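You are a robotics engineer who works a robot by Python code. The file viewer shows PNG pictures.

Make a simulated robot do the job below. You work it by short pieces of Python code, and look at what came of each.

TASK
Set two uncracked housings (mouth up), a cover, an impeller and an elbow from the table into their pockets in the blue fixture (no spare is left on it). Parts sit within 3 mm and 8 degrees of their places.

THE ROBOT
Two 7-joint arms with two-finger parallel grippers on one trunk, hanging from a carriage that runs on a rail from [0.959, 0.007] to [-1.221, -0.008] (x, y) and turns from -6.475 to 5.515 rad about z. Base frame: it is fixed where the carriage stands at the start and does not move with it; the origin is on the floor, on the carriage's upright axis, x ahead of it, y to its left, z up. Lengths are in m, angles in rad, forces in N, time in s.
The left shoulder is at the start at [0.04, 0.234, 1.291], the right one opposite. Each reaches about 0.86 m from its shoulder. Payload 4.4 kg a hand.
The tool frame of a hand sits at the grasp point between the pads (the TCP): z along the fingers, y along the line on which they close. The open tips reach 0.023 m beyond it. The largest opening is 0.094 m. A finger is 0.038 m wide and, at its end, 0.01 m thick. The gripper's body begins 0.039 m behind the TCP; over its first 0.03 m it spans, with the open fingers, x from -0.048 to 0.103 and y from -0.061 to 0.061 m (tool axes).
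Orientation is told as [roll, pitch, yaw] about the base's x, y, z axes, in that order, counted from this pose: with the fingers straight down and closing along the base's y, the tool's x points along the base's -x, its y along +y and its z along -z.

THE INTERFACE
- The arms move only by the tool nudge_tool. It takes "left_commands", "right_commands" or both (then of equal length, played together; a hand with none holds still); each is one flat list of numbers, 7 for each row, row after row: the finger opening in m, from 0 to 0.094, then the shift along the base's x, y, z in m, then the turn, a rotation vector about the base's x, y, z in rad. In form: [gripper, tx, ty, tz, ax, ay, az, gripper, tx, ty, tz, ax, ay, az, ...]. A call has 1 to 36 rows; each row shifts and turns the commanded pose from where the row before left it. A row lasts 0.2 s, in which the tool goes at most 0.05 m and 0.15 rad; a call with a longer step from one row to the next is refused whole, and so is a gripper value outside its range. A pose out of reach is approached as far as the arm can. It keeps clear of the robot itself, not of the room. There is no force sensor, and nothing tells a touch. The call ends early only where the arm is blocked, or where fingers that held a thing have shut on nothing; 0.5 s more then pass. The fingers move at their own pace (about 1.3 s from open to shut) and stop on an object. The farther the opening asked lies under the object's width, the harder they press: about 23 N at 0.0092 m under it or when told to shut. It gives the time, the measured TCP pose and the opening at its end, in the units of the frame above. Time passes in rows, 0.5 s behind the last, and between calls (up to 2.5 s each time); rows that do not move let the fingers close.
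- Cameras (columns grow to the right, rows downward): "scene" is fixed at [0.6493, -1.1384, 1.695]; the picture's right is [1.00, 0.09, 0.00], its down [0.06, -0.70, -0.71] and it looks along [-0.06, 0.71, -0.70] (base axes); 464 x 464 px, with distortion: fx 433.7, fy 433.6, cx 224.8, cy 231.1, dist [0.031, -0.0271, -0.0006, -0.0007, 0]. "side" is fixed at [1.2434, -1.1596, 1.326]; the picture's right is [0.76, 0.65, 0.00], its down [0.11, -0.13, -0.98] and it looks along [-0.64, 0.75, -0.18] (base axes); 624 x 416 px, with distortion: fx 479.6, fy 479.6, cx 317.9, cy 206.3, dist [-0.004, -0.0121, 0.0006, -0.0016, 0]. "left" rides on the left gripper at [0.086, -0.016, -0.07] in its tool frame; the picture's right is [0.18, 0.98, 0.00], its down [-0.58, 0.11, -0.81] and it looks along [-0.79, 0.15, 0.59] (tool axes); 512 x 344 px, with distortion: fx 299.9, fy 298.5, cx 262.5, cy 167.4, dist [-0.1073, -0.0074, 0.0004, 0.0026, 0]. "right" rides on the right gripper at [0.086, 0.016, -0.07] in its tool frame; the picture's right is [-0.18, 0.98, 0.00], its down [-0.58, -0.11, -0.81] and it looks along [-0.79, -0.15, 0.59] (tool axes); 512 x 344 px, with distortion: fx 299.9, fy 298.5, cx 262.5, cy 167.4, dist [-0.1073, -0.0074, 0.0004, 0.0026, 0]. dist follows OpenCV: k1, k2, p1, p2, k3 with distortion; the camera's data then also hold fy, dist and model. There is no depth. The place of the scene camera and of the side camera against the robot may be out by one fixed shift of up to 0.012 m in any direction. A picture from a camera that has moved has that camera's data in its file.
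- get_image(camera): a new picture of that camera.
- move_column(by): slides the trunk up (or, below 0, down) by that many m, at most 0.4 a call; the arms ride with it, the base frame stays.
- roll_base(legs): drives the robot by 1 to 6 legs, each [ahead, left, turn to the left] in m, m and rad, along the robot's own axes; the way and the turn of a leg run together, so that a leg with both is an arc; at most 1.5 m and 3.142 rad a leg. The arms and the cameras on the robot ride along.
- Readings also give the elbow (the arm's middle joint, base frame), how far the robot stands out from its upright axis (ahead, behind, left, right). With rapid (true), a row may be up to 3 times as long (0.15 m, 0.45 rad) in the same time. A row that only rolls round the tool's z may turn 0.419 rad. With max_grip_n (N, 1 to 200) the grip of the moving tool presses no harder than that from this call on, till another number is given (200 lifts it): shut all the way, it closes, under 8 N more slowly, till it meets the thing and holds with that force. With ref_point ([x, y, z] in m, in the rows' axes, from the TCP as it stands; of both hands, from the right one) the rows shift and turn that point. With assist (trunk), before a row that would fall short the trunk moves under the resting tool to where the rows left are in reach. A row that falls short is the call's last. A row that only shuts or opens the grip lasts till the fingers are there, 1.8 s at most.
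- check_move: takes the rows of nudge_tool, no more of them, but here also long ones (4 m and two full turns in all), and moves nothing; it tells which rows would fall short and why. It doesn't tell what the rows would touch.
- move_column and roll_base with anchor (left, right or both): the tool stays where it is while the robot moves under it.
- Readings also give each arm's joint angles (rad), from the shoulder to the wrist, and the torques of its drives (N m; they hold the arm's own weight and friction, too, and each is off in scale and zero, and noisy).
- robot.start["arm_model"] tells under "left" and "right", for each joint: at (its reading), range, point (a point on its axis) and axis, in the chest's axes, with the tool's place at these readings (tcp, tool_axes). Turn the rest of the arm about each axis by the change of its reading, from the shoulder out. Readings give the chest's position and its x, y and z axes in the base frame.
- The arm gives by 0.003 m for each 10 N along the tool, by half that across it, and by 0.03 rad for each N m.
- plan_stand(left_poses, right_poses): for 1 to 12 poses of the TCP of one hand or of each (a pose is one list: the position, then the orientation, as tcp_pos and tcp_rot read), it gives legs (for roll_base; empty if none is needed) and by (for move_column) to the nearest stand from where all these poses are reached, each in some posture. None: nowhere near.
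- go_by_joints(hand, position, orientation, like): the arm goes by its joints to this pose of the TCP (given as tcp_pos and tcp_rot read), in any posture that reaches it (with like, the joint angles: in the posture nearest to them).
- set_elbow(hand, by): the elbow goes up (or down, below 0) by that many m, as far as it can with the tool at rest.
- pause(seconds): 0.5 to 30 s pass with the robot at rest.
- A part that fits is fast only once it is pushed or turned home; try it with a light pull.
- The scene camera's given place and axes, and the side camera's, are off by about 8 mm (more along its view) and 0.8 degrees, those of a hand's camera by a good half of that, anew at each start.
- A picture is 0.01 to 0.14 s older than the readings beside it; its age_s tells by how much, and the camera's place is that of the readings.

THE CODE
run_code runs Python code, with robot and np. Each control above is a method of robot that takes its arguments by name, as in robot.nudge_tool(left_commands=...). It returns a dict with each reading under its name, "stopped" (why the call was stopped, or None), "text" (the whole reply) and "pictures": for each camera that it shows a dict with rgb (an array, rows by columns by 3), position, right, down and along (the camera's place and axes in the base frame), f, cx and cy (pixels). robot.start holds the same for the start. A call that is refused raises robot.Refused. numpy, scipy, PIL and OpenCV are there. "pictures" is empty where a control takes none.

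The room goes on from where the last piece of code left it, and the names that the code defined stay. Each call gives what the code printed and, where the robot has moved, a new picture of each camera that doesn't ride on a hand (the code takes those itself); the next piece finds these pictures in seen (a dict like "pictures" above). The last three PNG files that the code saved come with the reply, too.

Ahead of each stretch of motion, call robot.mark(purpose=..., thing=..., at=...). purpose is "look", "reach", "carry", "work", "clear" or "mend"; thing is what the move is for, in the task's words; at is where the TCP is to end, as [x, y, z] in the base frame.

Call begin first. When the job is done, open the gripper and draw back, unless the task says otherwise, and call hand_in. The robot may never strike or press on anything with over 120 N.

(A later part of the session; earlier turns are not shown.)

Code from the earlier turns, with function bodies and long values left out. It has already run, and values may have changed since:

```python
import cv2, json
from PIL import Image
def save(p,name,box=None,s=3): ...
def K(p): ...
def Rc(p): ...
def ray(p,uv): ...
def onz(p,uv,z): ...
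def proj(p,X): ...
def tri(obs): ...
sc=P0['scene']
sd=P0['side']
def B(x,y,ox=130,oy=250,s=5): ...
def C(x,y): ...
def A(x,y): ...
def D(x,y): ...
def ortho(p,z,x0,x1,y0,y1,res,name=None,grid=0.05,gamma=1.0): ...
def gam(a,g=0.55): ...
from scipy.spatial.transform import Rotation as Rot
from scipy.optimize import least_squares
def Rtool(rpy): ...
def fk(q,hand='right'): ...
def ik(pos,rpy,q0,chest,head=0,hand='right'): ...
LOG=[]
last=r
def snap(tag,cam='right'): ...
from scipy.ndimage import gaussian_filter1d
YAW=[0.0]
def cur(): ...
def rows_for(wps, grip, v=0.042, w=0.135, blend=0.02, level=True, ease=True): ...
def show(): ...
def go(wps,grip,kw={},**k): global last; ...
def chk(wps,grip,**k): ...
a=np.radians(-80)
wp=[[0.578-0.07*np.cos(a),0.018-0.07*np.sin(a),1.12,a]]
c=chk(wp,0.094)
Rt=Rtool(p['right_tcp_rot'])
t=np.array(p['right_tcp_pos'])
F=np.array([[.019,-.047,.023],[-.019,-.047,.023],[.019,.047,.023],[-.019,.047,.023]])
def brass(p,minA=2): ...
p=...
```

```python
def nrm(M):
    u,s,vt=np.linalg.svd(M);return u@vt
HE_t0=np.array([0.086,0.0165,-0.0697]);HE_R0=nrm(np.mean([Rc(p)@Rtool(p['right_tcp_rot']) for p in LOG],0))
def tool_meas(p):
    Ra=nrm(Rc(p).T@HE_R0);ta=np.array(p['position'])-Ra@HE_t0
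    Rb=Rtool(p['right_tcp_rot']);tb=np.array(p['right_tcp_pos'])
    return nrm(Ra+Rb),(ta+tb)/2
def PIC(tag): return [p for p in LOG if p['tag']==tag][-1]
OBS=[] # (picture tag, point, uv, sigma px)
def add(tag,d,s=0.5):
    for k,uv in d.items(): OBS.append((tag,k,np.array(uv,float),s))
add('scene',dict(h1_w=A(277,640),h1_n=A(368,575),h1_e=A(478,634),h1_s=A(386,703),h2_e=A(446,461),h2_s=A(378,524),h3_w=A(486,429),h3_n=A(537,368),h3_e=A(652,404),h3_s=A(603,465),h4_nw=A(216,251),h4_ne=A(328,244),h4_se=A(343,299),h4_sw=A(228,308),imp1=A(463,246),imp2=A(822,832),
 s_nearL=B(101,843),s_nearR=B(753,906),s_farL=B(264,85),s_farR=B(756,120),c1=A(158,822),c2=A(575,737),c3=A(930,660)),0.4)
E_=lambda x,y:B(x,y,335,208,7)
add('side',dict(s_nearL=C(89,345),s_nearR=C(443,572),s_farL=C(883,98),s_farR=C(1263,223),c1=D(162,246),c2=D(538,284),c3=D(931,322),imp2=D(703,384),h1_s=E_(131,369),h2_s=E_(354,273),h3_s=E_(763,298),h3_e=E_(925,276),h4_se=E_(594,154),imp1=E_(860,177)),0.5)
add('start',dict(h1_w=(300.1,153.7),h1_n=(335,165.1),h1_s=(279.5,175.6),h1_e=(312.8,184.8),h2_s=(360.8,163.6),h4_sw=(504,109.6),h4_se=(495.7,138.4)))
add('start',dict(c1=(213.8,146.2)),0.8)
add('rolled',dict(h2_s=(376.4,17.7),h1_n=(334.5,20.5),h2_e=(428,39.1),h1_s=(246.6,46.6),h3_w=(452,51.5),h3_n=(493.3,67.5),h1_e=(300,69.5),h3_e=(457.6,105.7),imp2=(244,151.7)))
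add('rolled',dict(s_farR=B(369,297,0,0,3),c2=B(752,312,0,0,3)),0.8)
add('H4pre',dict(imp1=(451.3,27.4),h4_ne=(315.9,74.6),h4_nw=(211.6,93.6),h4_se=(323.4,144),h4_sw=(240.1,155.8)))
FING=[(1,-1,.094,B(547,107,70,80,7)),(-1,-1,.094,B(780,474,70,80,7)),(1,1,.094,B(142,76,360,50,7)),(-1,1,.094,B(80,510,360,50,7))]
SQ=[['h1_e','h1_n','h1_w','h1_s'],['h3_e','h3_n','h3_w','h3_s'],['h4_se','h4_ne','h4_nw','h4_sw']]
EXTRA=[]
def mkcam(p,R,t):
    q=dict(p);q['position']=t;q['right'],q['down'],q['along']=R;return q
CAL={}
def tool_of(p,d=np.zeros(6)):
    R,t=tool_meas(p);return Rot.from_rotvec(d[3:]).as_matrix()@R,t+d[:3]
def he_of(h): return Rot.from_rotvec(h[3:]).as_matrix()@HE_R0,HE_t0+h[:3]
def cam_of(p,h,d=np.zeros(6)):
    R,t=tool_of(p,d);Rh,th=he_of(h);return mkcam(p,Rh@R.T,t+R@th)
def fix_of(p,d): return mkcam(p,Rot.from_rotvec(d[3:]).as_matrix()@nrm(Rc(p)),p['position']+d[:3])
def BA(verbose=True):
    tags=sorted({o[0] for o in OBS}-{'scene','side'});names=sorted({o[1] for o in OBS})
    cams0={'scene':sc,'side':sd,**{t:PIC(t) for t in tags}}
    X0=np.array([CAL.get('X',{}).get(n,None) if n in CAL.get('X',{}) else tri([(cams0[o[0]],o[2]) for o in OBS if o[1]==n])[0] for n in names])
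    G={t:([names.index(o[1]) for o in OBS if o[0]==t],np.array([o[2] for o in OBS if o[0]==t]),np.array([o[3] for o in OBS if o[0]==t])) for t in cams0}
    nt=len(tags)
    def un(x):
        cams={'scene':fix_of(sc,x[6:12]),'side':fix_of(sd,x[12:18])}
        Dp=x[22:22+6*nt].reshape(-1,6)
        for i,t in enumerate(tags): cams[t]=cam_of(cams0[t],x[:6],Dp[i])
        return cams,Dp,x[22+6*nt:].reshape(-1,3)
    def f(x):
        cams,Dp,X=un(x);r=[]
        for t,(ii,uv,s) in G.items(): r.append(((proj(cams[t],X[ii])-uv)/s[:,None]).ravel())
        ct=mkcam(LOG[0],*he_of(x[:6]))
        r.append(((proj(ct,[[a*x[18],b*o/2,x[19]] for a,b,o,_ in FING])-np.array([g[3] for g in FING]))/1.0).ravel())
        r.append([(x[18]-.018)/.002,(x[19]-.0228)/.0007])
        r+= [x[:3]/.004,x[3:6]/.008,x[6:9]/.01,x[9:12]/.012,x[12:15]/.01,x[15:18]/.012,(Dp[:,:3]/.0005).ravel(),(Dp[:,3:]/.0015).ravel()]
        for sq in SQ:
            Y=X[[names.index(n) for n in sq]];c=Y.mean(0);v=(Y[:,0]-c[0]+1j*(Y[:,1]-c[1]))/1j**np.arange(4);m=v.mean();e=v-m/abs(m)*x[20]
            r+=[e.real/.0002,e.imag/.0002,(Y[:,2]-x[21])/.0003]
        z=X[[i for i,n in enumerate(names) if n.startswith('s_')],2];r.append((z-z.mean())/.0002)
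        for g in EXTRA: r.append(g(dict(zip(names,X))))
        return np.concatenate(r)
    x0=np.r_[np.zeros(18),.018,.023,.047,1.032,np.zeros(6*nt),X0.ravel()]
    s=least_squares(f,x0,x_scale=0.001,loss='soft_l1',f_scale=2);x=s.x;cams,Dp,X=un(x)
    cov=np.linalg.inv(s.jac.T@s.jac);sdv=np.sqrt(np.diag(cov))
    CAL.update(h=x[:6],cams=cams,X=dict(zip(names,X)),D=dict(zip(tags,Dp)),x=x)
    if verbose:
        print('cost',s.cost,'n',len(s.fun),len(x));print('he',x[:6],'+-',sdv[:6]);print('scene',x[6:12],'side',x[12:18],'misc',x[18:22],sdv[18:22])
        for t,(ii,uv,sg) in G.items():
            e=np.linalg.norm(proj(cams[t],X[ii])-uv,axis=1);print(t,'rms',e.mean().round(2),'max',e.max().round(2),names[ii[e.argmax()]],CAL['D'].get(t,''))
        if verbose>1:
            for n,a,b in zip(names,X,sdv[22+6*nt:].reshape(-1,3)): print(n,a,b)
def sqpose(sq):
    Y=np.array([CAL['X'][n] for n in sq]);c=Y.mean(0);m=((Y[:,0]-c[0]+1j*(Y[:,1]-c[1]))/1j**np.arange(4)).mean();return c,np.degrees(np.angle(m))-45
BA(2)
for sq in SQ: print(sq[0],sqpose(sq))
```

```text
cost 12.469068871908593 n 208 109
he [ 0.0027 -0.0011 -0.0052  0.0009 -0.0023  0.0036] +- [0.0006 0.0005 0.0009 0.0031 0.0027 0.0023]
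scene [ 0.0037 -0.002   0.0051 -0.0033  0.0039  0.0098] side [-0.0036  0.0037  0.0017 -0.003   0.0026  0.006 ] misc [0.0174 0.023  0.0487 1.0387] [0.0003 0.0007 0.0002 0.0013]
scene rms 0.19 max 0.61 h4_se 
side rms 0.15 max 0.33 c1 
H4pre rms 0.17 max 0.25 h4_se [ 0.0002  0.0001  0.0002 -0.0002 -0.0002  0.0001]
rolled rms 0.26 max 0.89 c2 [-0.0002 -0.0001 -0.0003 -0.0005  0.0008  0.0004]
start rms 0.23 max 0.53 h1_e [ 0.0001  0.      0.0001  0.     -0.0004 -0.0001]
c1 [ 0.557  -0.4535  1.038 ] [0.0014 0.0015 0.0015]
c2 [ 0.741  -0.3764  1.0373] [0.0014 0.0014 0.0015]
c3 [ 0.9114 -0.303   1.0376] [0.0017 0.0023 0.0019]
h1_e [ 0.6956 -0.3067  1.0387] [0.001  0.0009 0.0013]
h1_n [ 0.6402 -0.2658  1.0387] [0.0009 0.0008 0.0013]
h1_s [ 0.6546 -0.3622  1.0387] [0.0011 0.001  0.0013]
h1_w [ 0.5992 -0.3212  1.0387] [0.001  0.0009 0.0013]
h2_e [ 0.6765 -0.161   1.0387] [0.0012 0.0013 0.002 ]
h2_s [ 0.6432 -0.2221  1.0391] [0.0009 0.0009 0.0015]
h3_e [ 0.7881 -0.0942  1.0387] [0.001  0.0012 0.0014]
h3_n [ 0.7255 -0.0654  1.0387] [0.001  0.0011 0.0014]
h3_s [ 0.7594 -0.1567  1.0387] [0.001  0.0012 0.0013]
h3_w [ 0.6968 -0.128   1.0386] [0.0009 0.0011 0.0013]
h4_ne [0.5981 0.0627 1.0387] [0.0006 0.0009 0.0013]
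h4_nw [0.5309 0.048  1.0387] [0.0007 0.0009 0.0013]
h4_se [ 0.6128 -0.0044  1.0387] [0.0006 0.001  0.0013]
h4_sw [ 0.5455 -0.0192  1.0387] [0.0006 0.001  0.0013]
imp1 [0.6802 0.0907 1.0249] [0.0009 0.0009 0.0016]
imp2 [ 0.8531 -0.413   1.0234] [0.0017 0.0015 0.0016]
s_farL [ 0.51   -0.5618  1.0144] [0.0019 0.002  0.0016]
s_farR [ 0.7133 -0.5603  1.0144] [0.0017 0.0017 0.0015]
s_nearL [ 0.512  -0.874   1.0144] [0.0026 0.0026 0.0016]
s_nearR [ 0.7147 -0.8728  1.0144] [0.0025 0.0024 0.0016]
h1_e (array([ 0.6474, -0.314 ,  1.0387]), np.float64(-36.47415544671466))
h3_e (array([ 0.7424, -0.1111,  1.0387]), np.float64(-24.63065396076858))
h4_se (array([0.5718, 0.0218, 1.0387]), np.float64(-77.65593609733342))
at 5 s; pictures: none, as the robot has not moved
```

```python
cams=CAL['cams'];c=cams['H4pre']
rimpx=[B(x,y,190,30,8) for x,y in [(172,620),(165,680),(180,760),(222,845),(285,912),(520,1020),(600,1031),(930,982),(990,948),(1142,775),(1162,710),(1166,640),(1148,565)]]
for z in(1.036,1.038,1.040,1.042):
    X=onz(c,rimpx,z);s=least_squares(lambda v:np.hypot(X[:,0]-v[0],X[:,1]-v[1])-v[2],[.57,.02,.04]);print(z,s.x,np.abs(s.fun).max())
def sample(p,W):
    uv=proj(p,W.reshape(-1,3)).reshape(W.shape[:2]+(2,)).astype('f4')
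    return cv2.remap(np.ascontiguousarray(p['rgb']),uv[...,0],uv[...,1],cv2.INTER_CUBIC)
def unwrap(p,cxy,r=0.0425,z0=1.0,z1=1.042,inner=False):
    a,z=np.meshgrid(np.radians(np.arange(-180,180,0.3)),np.arange(z1,z0,-0.0004))
    W=np.dstack([cxy[0]+r*np.cos(a),cxy[1]+r*np.sin(a),z]);im=gam(sample(p,W),.7)
    d=np.array(p['position'])-W;vis=(d[...,0]*np.cos(a)+d[...,1]*np.sin(a)>0)^inner
    im[~vis]=(0,0,90);im[-2:]=255;return im
Image.fromarray(np.vstack([unwrap(cams[t],(.5718,.0218)) for t in('scene','side','start','H4pre')])).save('a.png')
Image.fromarray(np.vstack([unwrap(cams[t],cc) for cc in[(.6293,-.175),(.7424,-.1111),(.6474,-.314)] for t in('scene','side','start','rolled')])).save('b.png')
ortho(cams['scene'],1.0135,0.49,0.74,-0.9,-0.54,0.0003,'c.png')
```

```text
1.036 [0.5721 0.019  0.0459] 0.0007054595546563888
1.038 [0.572  0.021  0.0453] 0.0006965435133213377
1.04 [0.5719 0.023  0.0447] 0.0006876268949858044
1.042 [0.5719 0.025  0.0441] 0.000678709610165952
at 5 s; pictures: a.png, b.png, c.png
```

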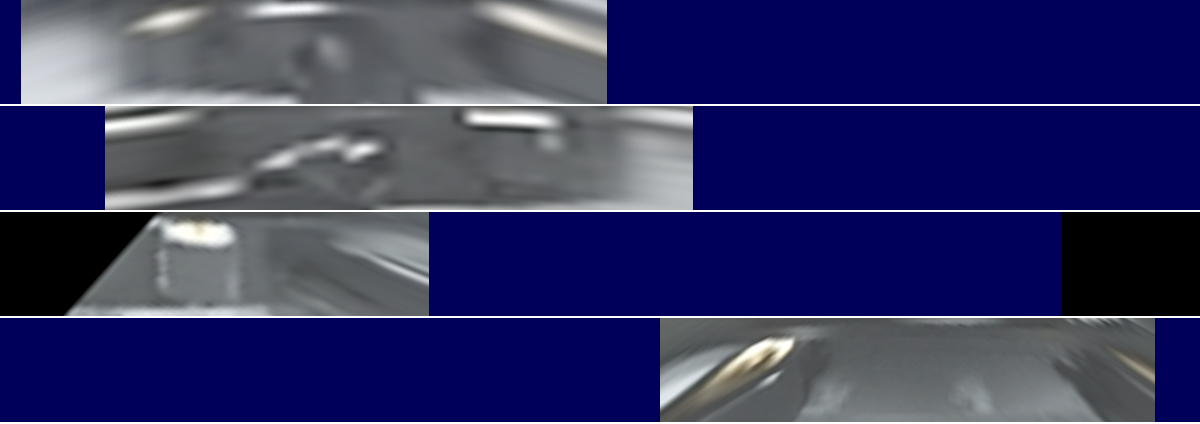

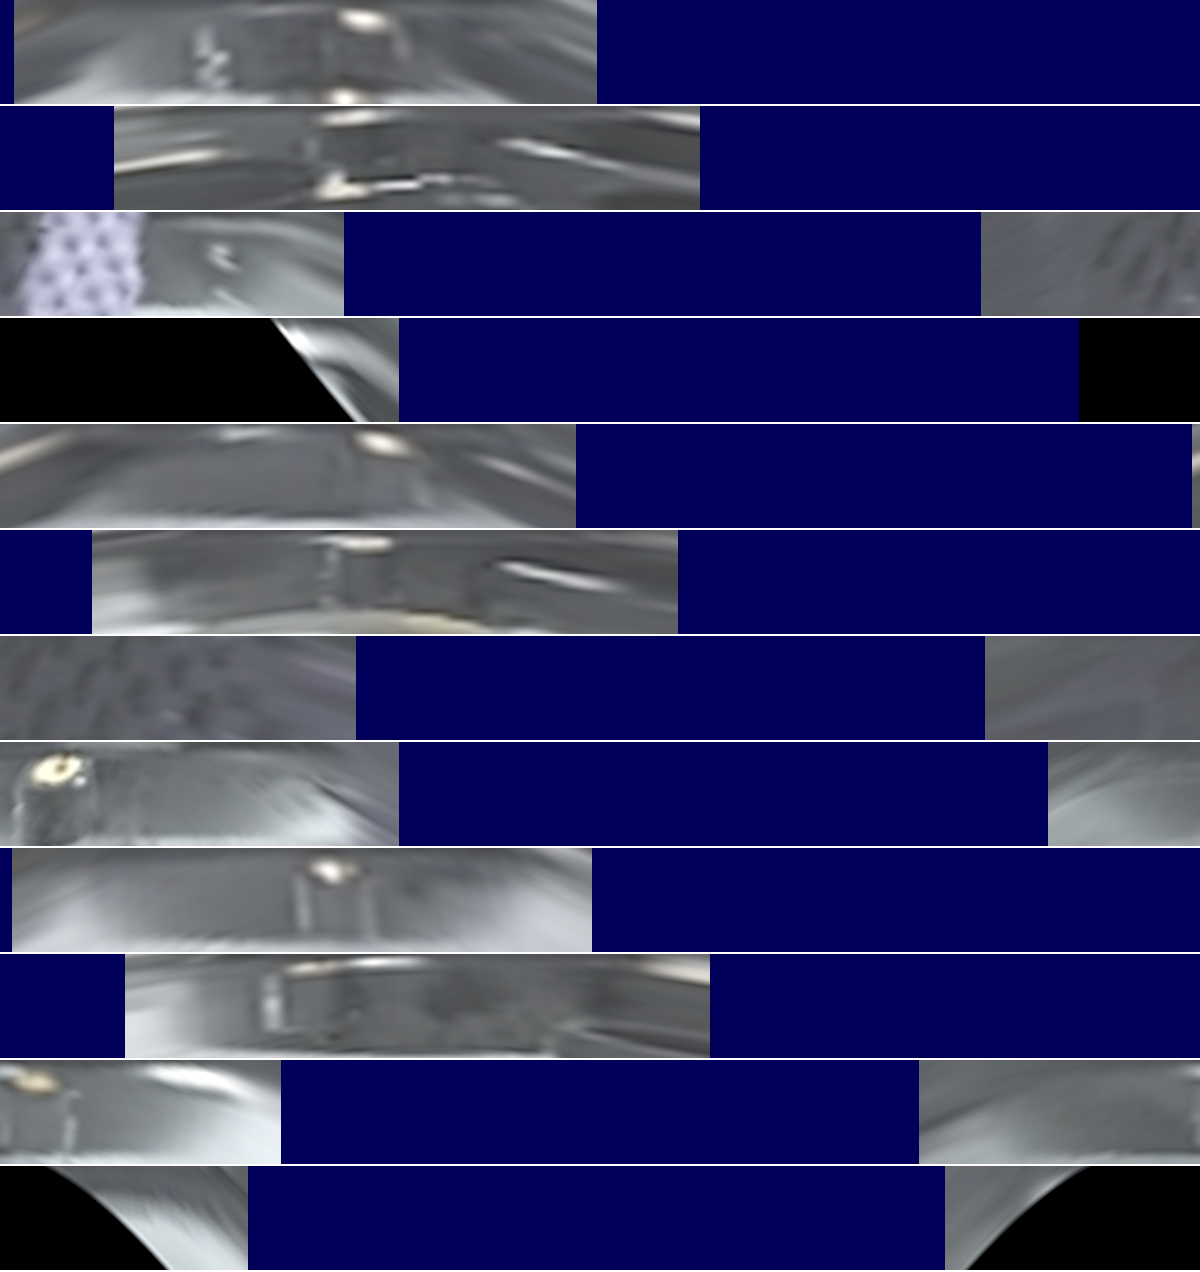

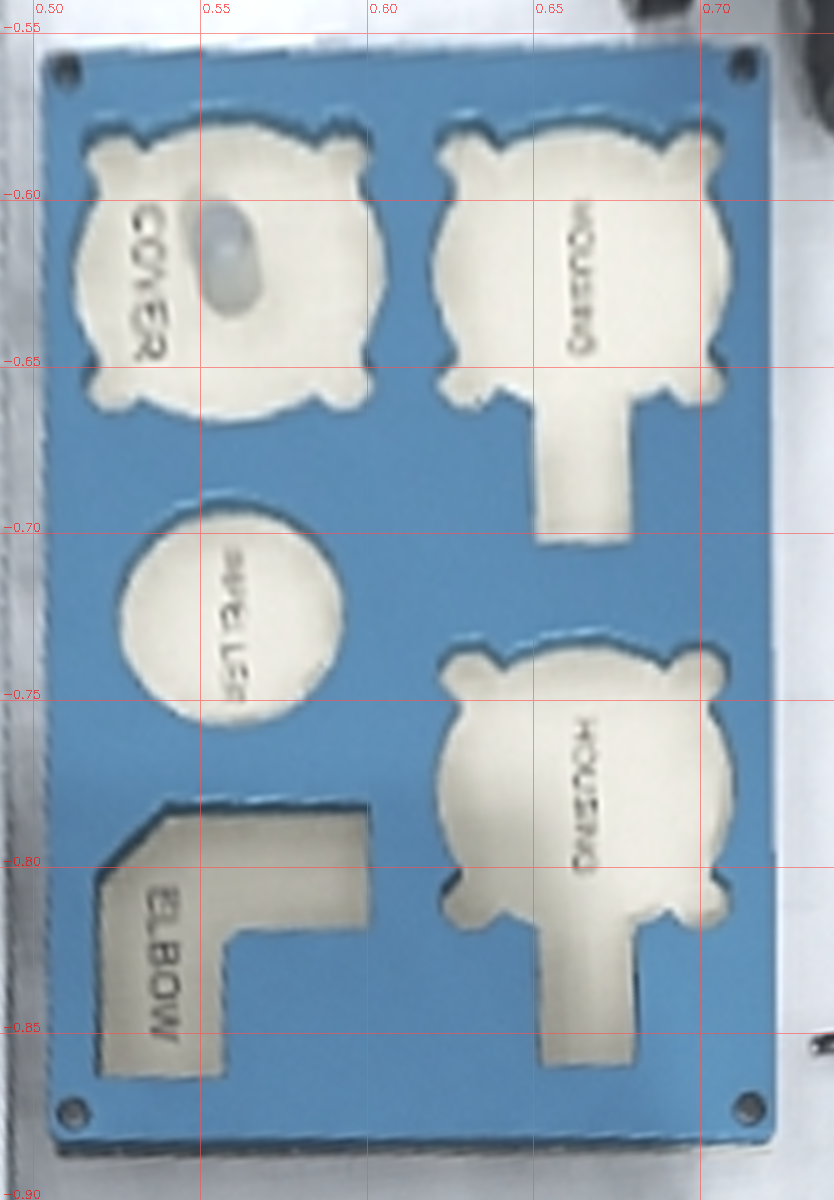

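```python
wp=[[0.50,0.02,1.10,-0.8]]
robot.mark(purpose="look",thing="housing",at=wp[-1][:3])
go(wp,0.094)
p=snap('H4side');save(gam(p['rgb'],.7),'a.png',(0,0,512,230),3)
print([tuple(map(float,b)) for b in brass(p)])
cm=cam_of(p,CAL['h'])
for n in CAL['X']:
    u=proj(cm,CAL['X'][n])[0]
    if 0<u[0]<512 and 0<u[1]<230: print(n,u)
```

```text
stop: None t 7.1 pos [0.501, 0.0206, 1.1003] rot [0.005, 0.003, -0.803] open 0.094
 q [1.471, 0.15, -1.597, 2.375, -1.672, 1.609, -0.115] tq [20.1, 0.07, 6.83, 0.51, 0.15, 0.13, 0.1] elbow [0.6737, -0.2587, 1.2525] chest [0.2616, 0.0033, 1.2907]
[(343.5, 48.5, 342.7, 48.9, 152.0), (442.0, 90.0, 441.4, 90.1, 104.0), (286.0, 133.5, 285.3, 133.6, 98.0), (370.5, 157.0, 370.3, 157.1, 59.0), (26.0, 195.0, 26.3, 195.8, 155.0), (27.5, 294.5, 27.4, 290.3, 456.0), (49.0, 324.5, 49.1, 325.2, 257.0), (35.5, 331.0, 35.3, 331.0, 4.0)]
h3_n [394.7814 223.1201]
h4_ne [440.8729  90.1791]
h4_nw [343.2342  48.7246]
h4_se [370.4754 157.0938]
h4_sw [286.3664 134.0255]
at 7 s; pictures: scene, side, a.png
```

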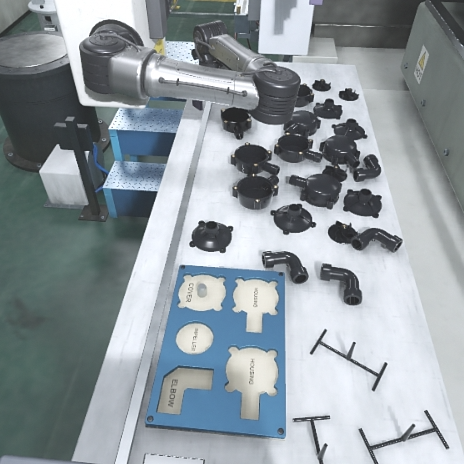

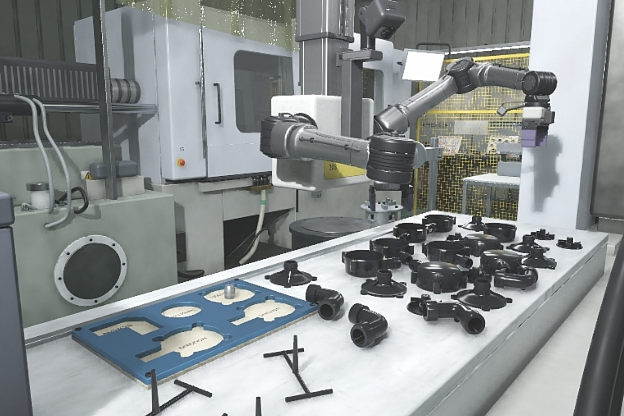

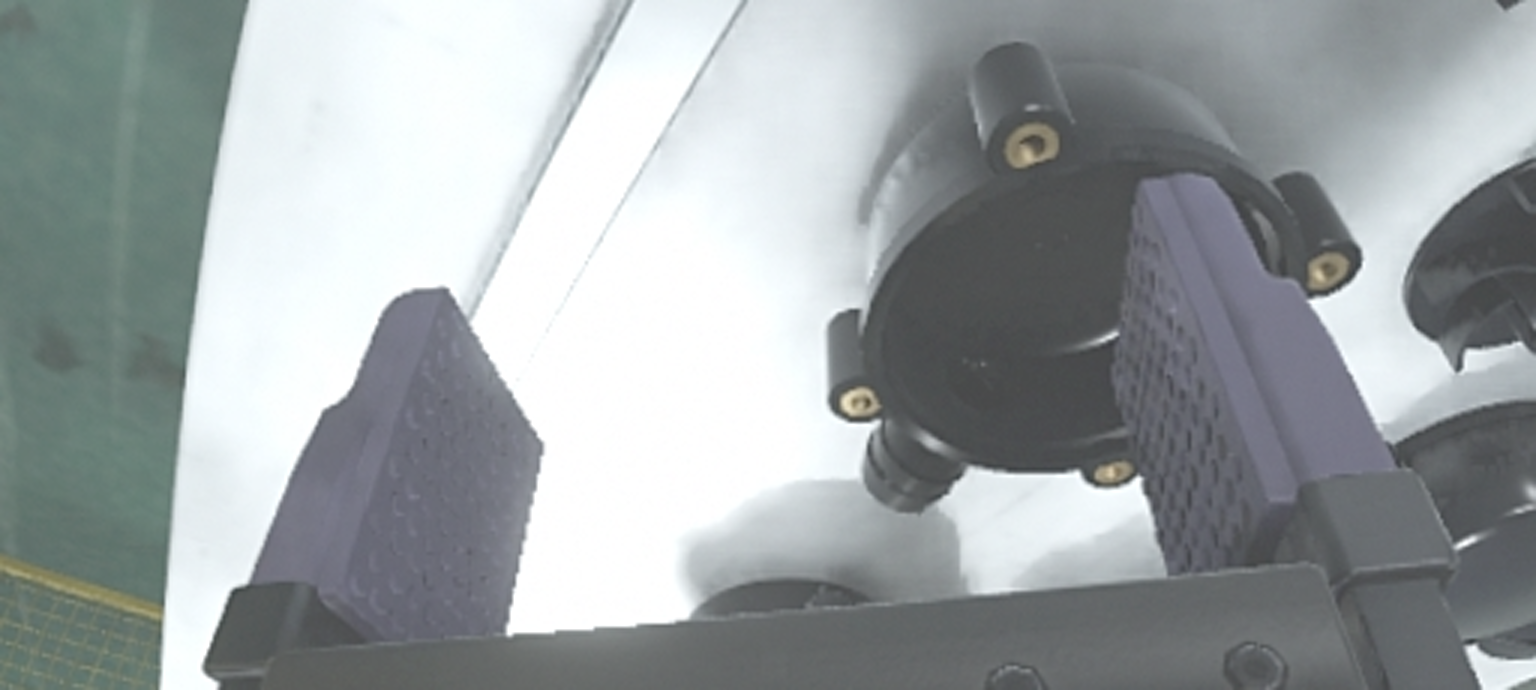

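```python
b3=lambda x,y:B(x,y,0,0,3)
add('H4side',dict(h4_nw=(343.2,48.5),h4_ne=(441.8,90),h4_sw=(285.8,133.5),h4_se=(370.4,157)))
BA();print(sqpose(SQ[2]))
cams=CAL['cams']
def circ(c,r,z,n=90): a=np.linspace(0,2*np.pi,n,endpoint=False);return np.c_[c[0]+r*np.cos(a),c[1]+r*np.sin(a),np.full(n,z)]
def over(p,sets,name,box,s,g=.7):
    a=cv2.resize(np.ascontiguousarray(gam(p['rgb'],g)[box[1]:box[3],box[0]:box[2]]),None,fx=s,fy=s,interpolation=cv2.INTER_CUBIC)
    cols=[(255,0,0),(0,200,0),(0,120,255),(255,160,0),(255,0,255),(0,220,220)]
    for i,X in enumerate(sets):
        for u in proj(p,X): cv2.circle(a,(int(round((u[0]-box[0]+.5)*s-.5)),int(round((u[1]-box[1]+.5)*s-.5))),2,cols[i%6],-1)
    Image.fromarray(a).save(name)
c4=sqpose(SQ[2])[0]
save(gam(p['rgb'],.7),'a.png',(265,5,400,180),7)
sets=[circ(c4,.045,1.0387),circ(c4,.038,1.0387),circ(c4,.042,1.0)]
over(cams['H4side'],sets,'b.png',(265,5,465,180),6,.5)
over(cams['H4pre'],sets,'c.png',(190,30,350,180),7,.5)
```

```text
cost 13.668033607481608 n 222 115
he [ 0.0027 -0.0011 -0.0051  0.0016 -0.0021  0.0041] +- [0.0006 0.0004 0.0009 0.0028 0.0024 0.002 ]
scene [ 0.0045 -0.0023  0.0056 -0.0032  0.0045  0.0101] side [-0.0028  0.0037  0.0019 -0.003   0.0032  0.0061] misc [0.0174 0.023  0.0488 1.0388] [0.0003 0.0007 0.0002 0.0011]
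scene rms 0.19 max 0.62 h4_se 
side rms 0.15 max 0.35 c1 
H4pre rms 0.2 max 0.29 h4_se [ 0.0001  0.0002  0.0002 -0.0001 -0.0002 -0.0001]
H4side rms 0.25 max 0.39 h4_ne [ 0.0001 -0.0001 -0.0001 -0.0003  0.      0.    ]
rolled rms 0.25 max 0.87 c2 [-0.0003 -0.     -0.0003 -0.0003  0.0008  0.0005]
start rms 0.23 max 0.54 h1_e [ 0.      0.      0.0001  0.0001 -0.0003 -0.    ]
(array([0.5717, 0.0218, 1.0387]), np.float64(-77.66352055930741))
at 7 s; pictures: a.png, b.png, c.png
```

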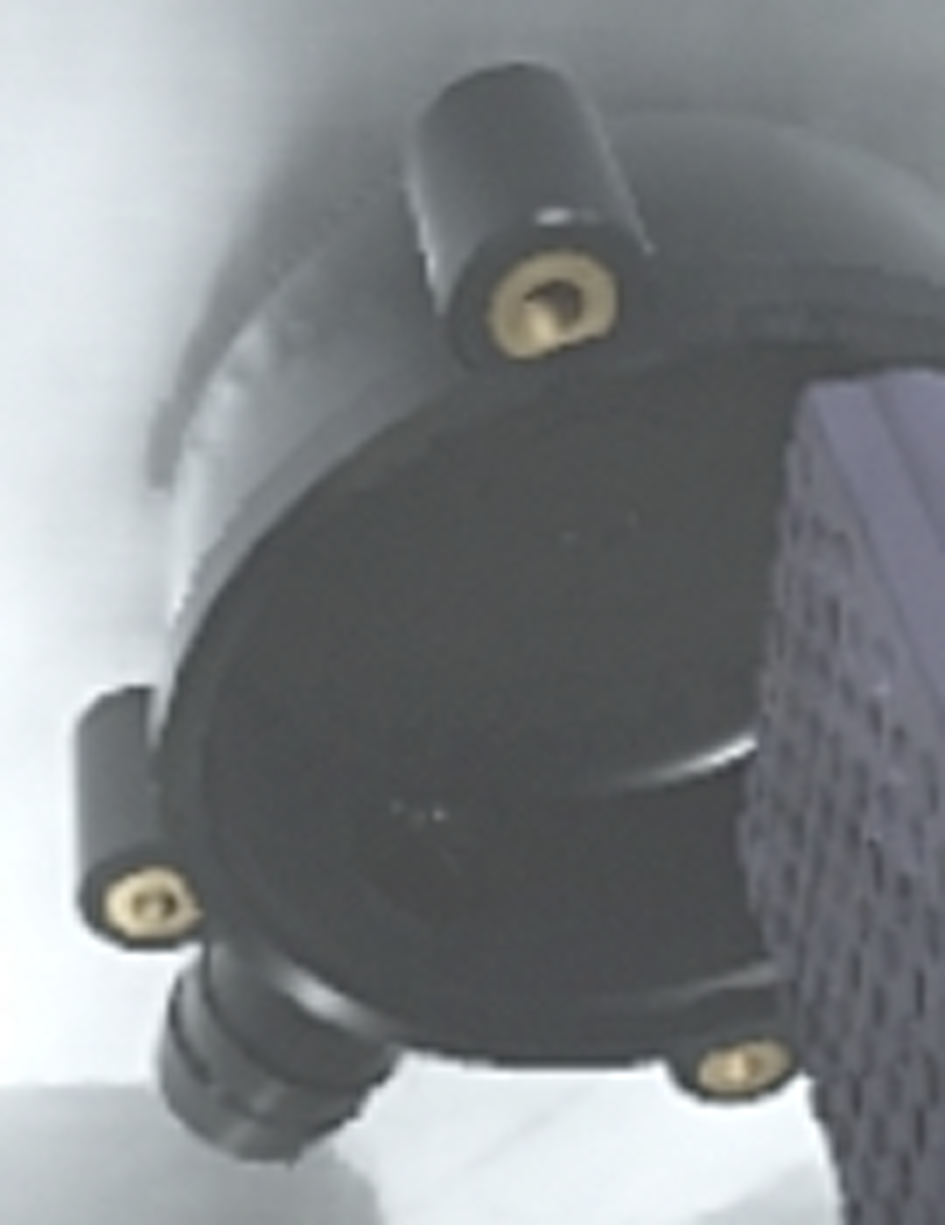

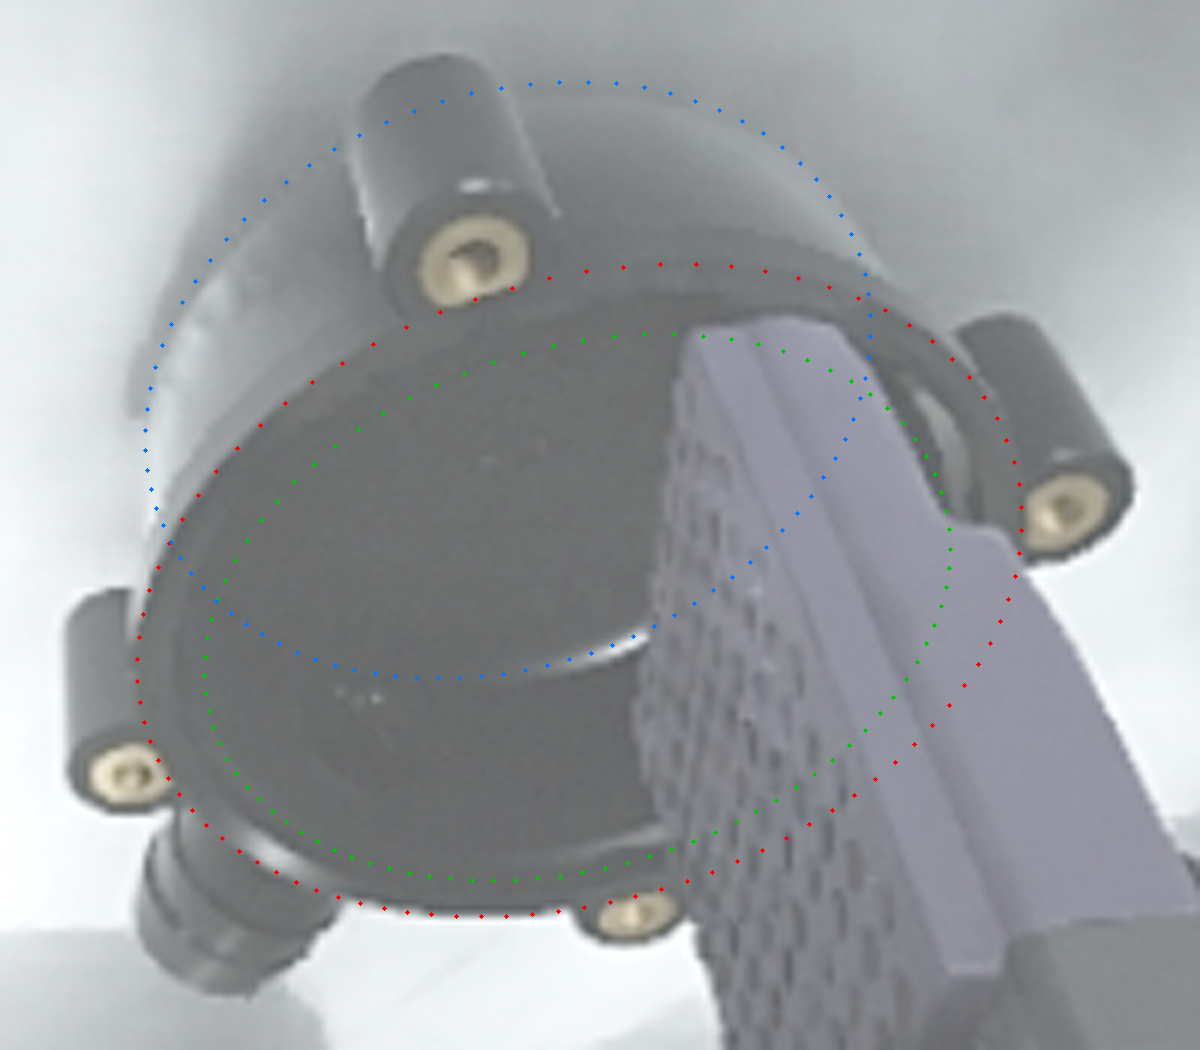

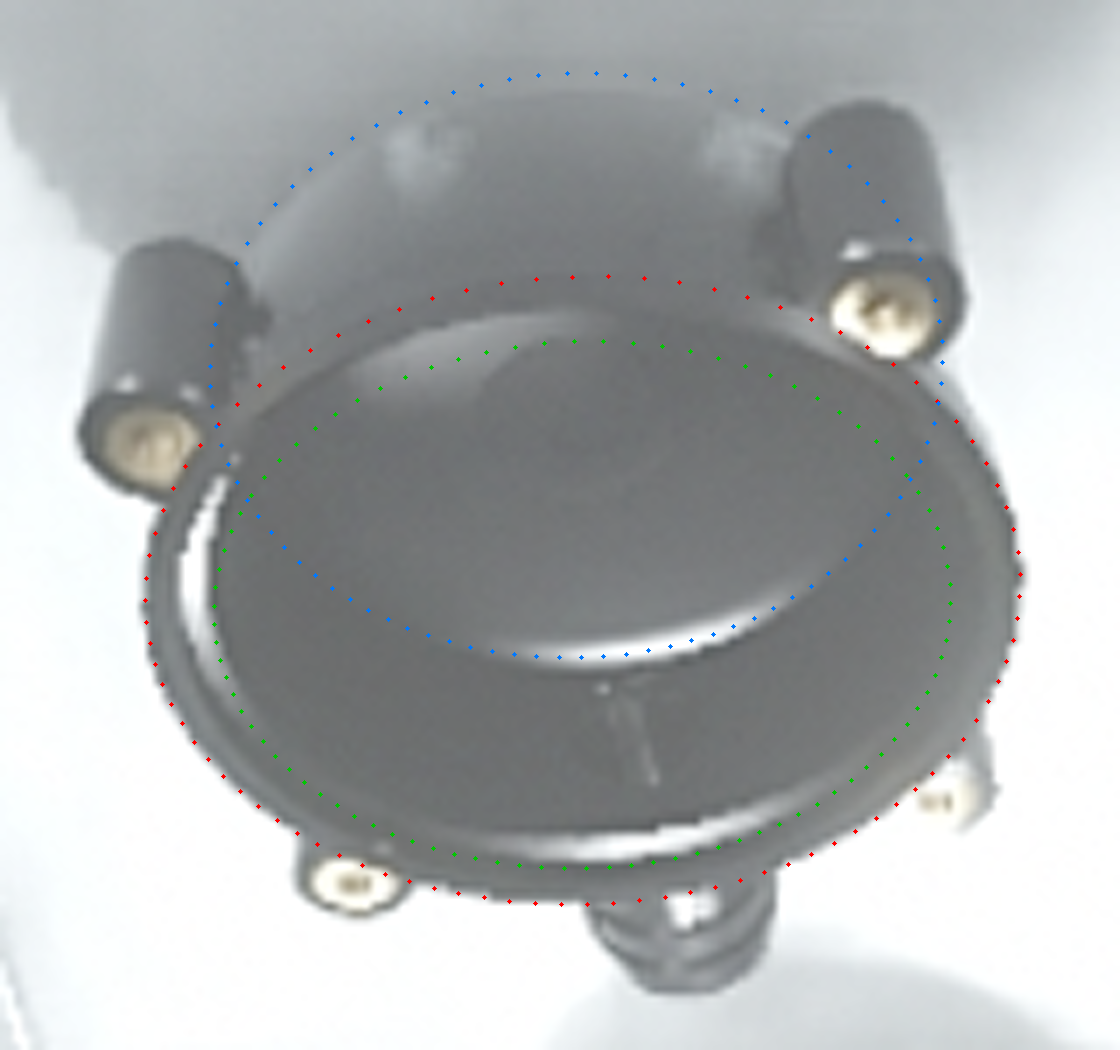

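```python
c4,a4=sqpose(SQ[2]);a4=np.radians(a4)
g=c4[:2]+0.039*np.array([np.sin(a4),-np.cos(a4)]);print(g)
robot.mark(purpose="reach",thing="housing",at=[g[0],g[1],1.041])
go([[g[0],g[1],1.085,a4],[g[0],g[1],1.041,a4]],0.04,blend=0.012,v=0.03)
p=snap('H4at');save(gam(p['rgb'],.6),'a.png',(0,0,512,230),3)
```

```text
[0.5336 0.0135]
stop: None t 9.0 pos [0.5334, 0.0135, 1.0432] rot [-0.004, -0.004, -1.352] open 0.0394
 q [1.358, 0.223, -1.691, 2.286, -1.833, 1.585, 0.283] tq [20.44, -0.32, 6.69, 2.63, 0.06, 0.08, 0.06] elbow [0.6638, -0.2861, 1.2053] chest [0.2616, 0.0032, 1.2908]
at 9 s; pictures: scene, side, a.png
```

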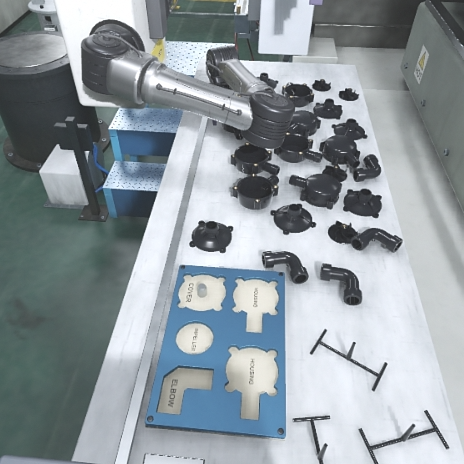

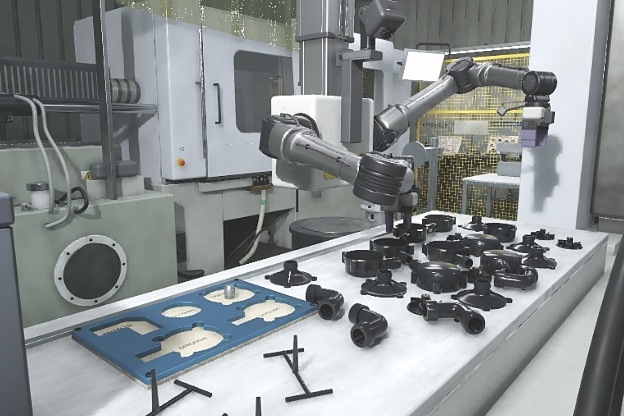

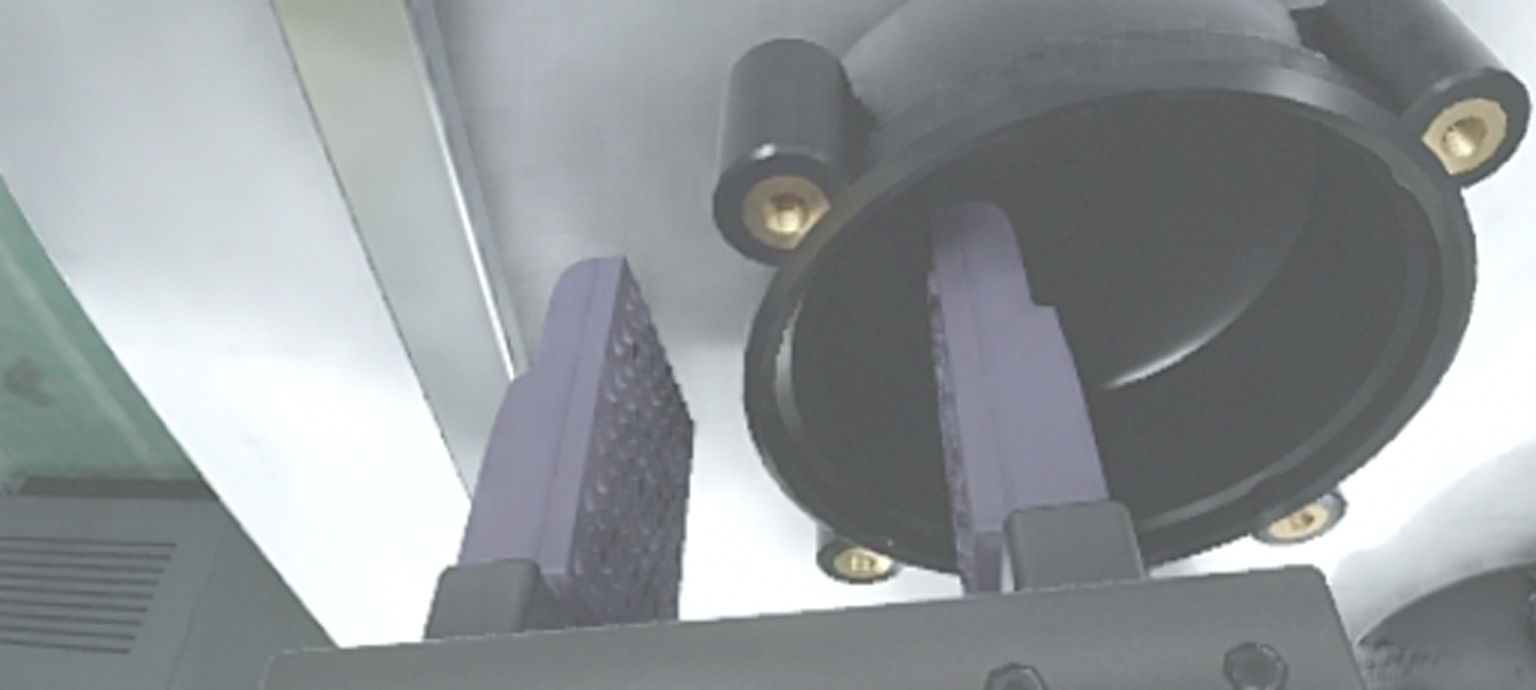

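```python
def grip(o,**kw):
    global last
    last=robot.nudge_tool(right_commands=[o,0,0,0,0,0,0],**kw);show()
print(tool_meas(p)[1],p['position']-Rtool(p['right_tcp_rot'])@HE_t0)
grip(0.0)
p=snap('H4grip');save(gam(p['rgb'],.6),'a.png',(0,0,512,230),3)
print([tuple(map(float,b)) for b in brass(PIC('H4at'),20)])
print([tuple(map(float,b)) for b in brass(p,20)])
```

```text
[0.5335 0.0138 1.0422] [0.5335 0.0141 1.0411]
stop: None t 10.0 pos [0.5322, 0.0144, 1.0425] rot [0.003, -0.003, -1.354] open 0.0105
 q [1.36, 0.222, -1.689, 2.288, -1.834, 1.587, 0.286] tq [19.81, -0.89, 5.84, 2.06, 0.08, 0.06, 0.03] elbow [0.6645, -0.2849, 1.2072] chest [0.2617, 0.0032, 1.2908]
[(487.5, 45.0, 487.9, 44.7, 485.0), (263.5, 70.5, 262.7, 72.6, 300.0), (432.5, 173.5, 432.9, 173.8, 148.0), (286.5, 187.5, 286.9, 187.3, 127.0)]
[(485.0, 47.0, 484.9, 47.2, 462.0), (264.0, 75.5, 262.8, 74.6, 219.0), (428.5, 174.0, 428.7, 174.9, 138.0)]
at 10 s; pictures: scene, side, a.png
```

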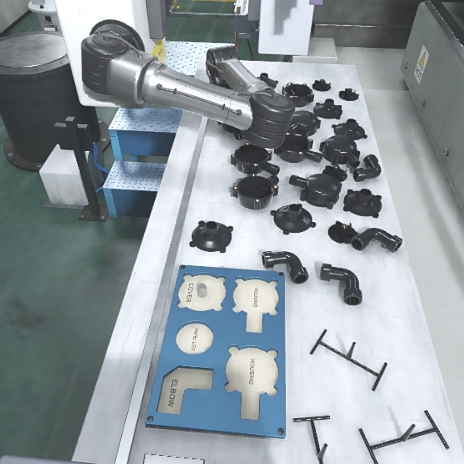

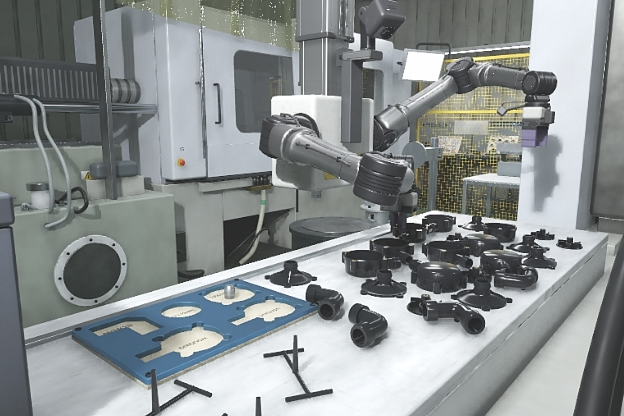

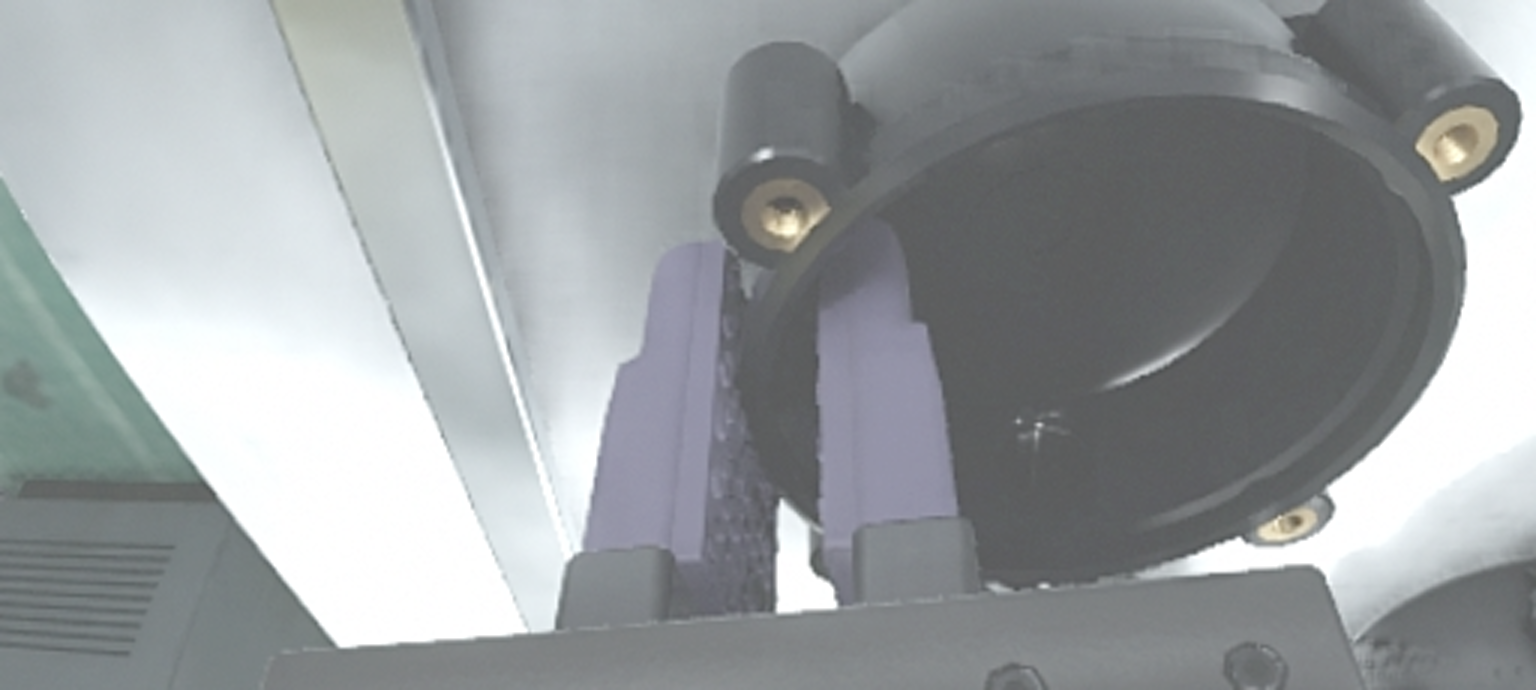

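```python
wp=[[0.533,0.0135,1.135,a4],[0.60,-0.33,1.15,-1.46],[0.665,-0.69,1.125,-1.565]]
chk(wp,0.0,blend=0.025)
robot.mark(purpose="carry",thing="housing",at=wp[-1][:3])
go(wp,0.0,blend=0.025)
p=snap('P2pre');save(gam(p['rgb'],.8),'a.png',(0,0,512,230),3)
sp=snap('x','side');save(gam(sp['rgb'],.7),'b.png',(150,150,330,380),5)
sp=snap('x','scene');save(gam(sp['rgb'],.7),'c.png',(190,220,350,440),5)
```

```text
22 rows
every row is in reach
stop: None t 14.9 pos [0.6628, -0.6913, 1.1227] rot [-0.01, 0.005, -1.56] open 0.0101
 q [1.306, 1.518, -1.307, 1.351, -1.583, 1.58, -1.756] tq [12.55, 4.97, 7.95, -0.68, 0.0, 0.04, 0.07] elbow [0.3461, -0.6071, 1.2874] chest [0.2608, 0.0016, 1.2906]
at 15 s; pictures: scene, side, a.png, b.png, c.png
```

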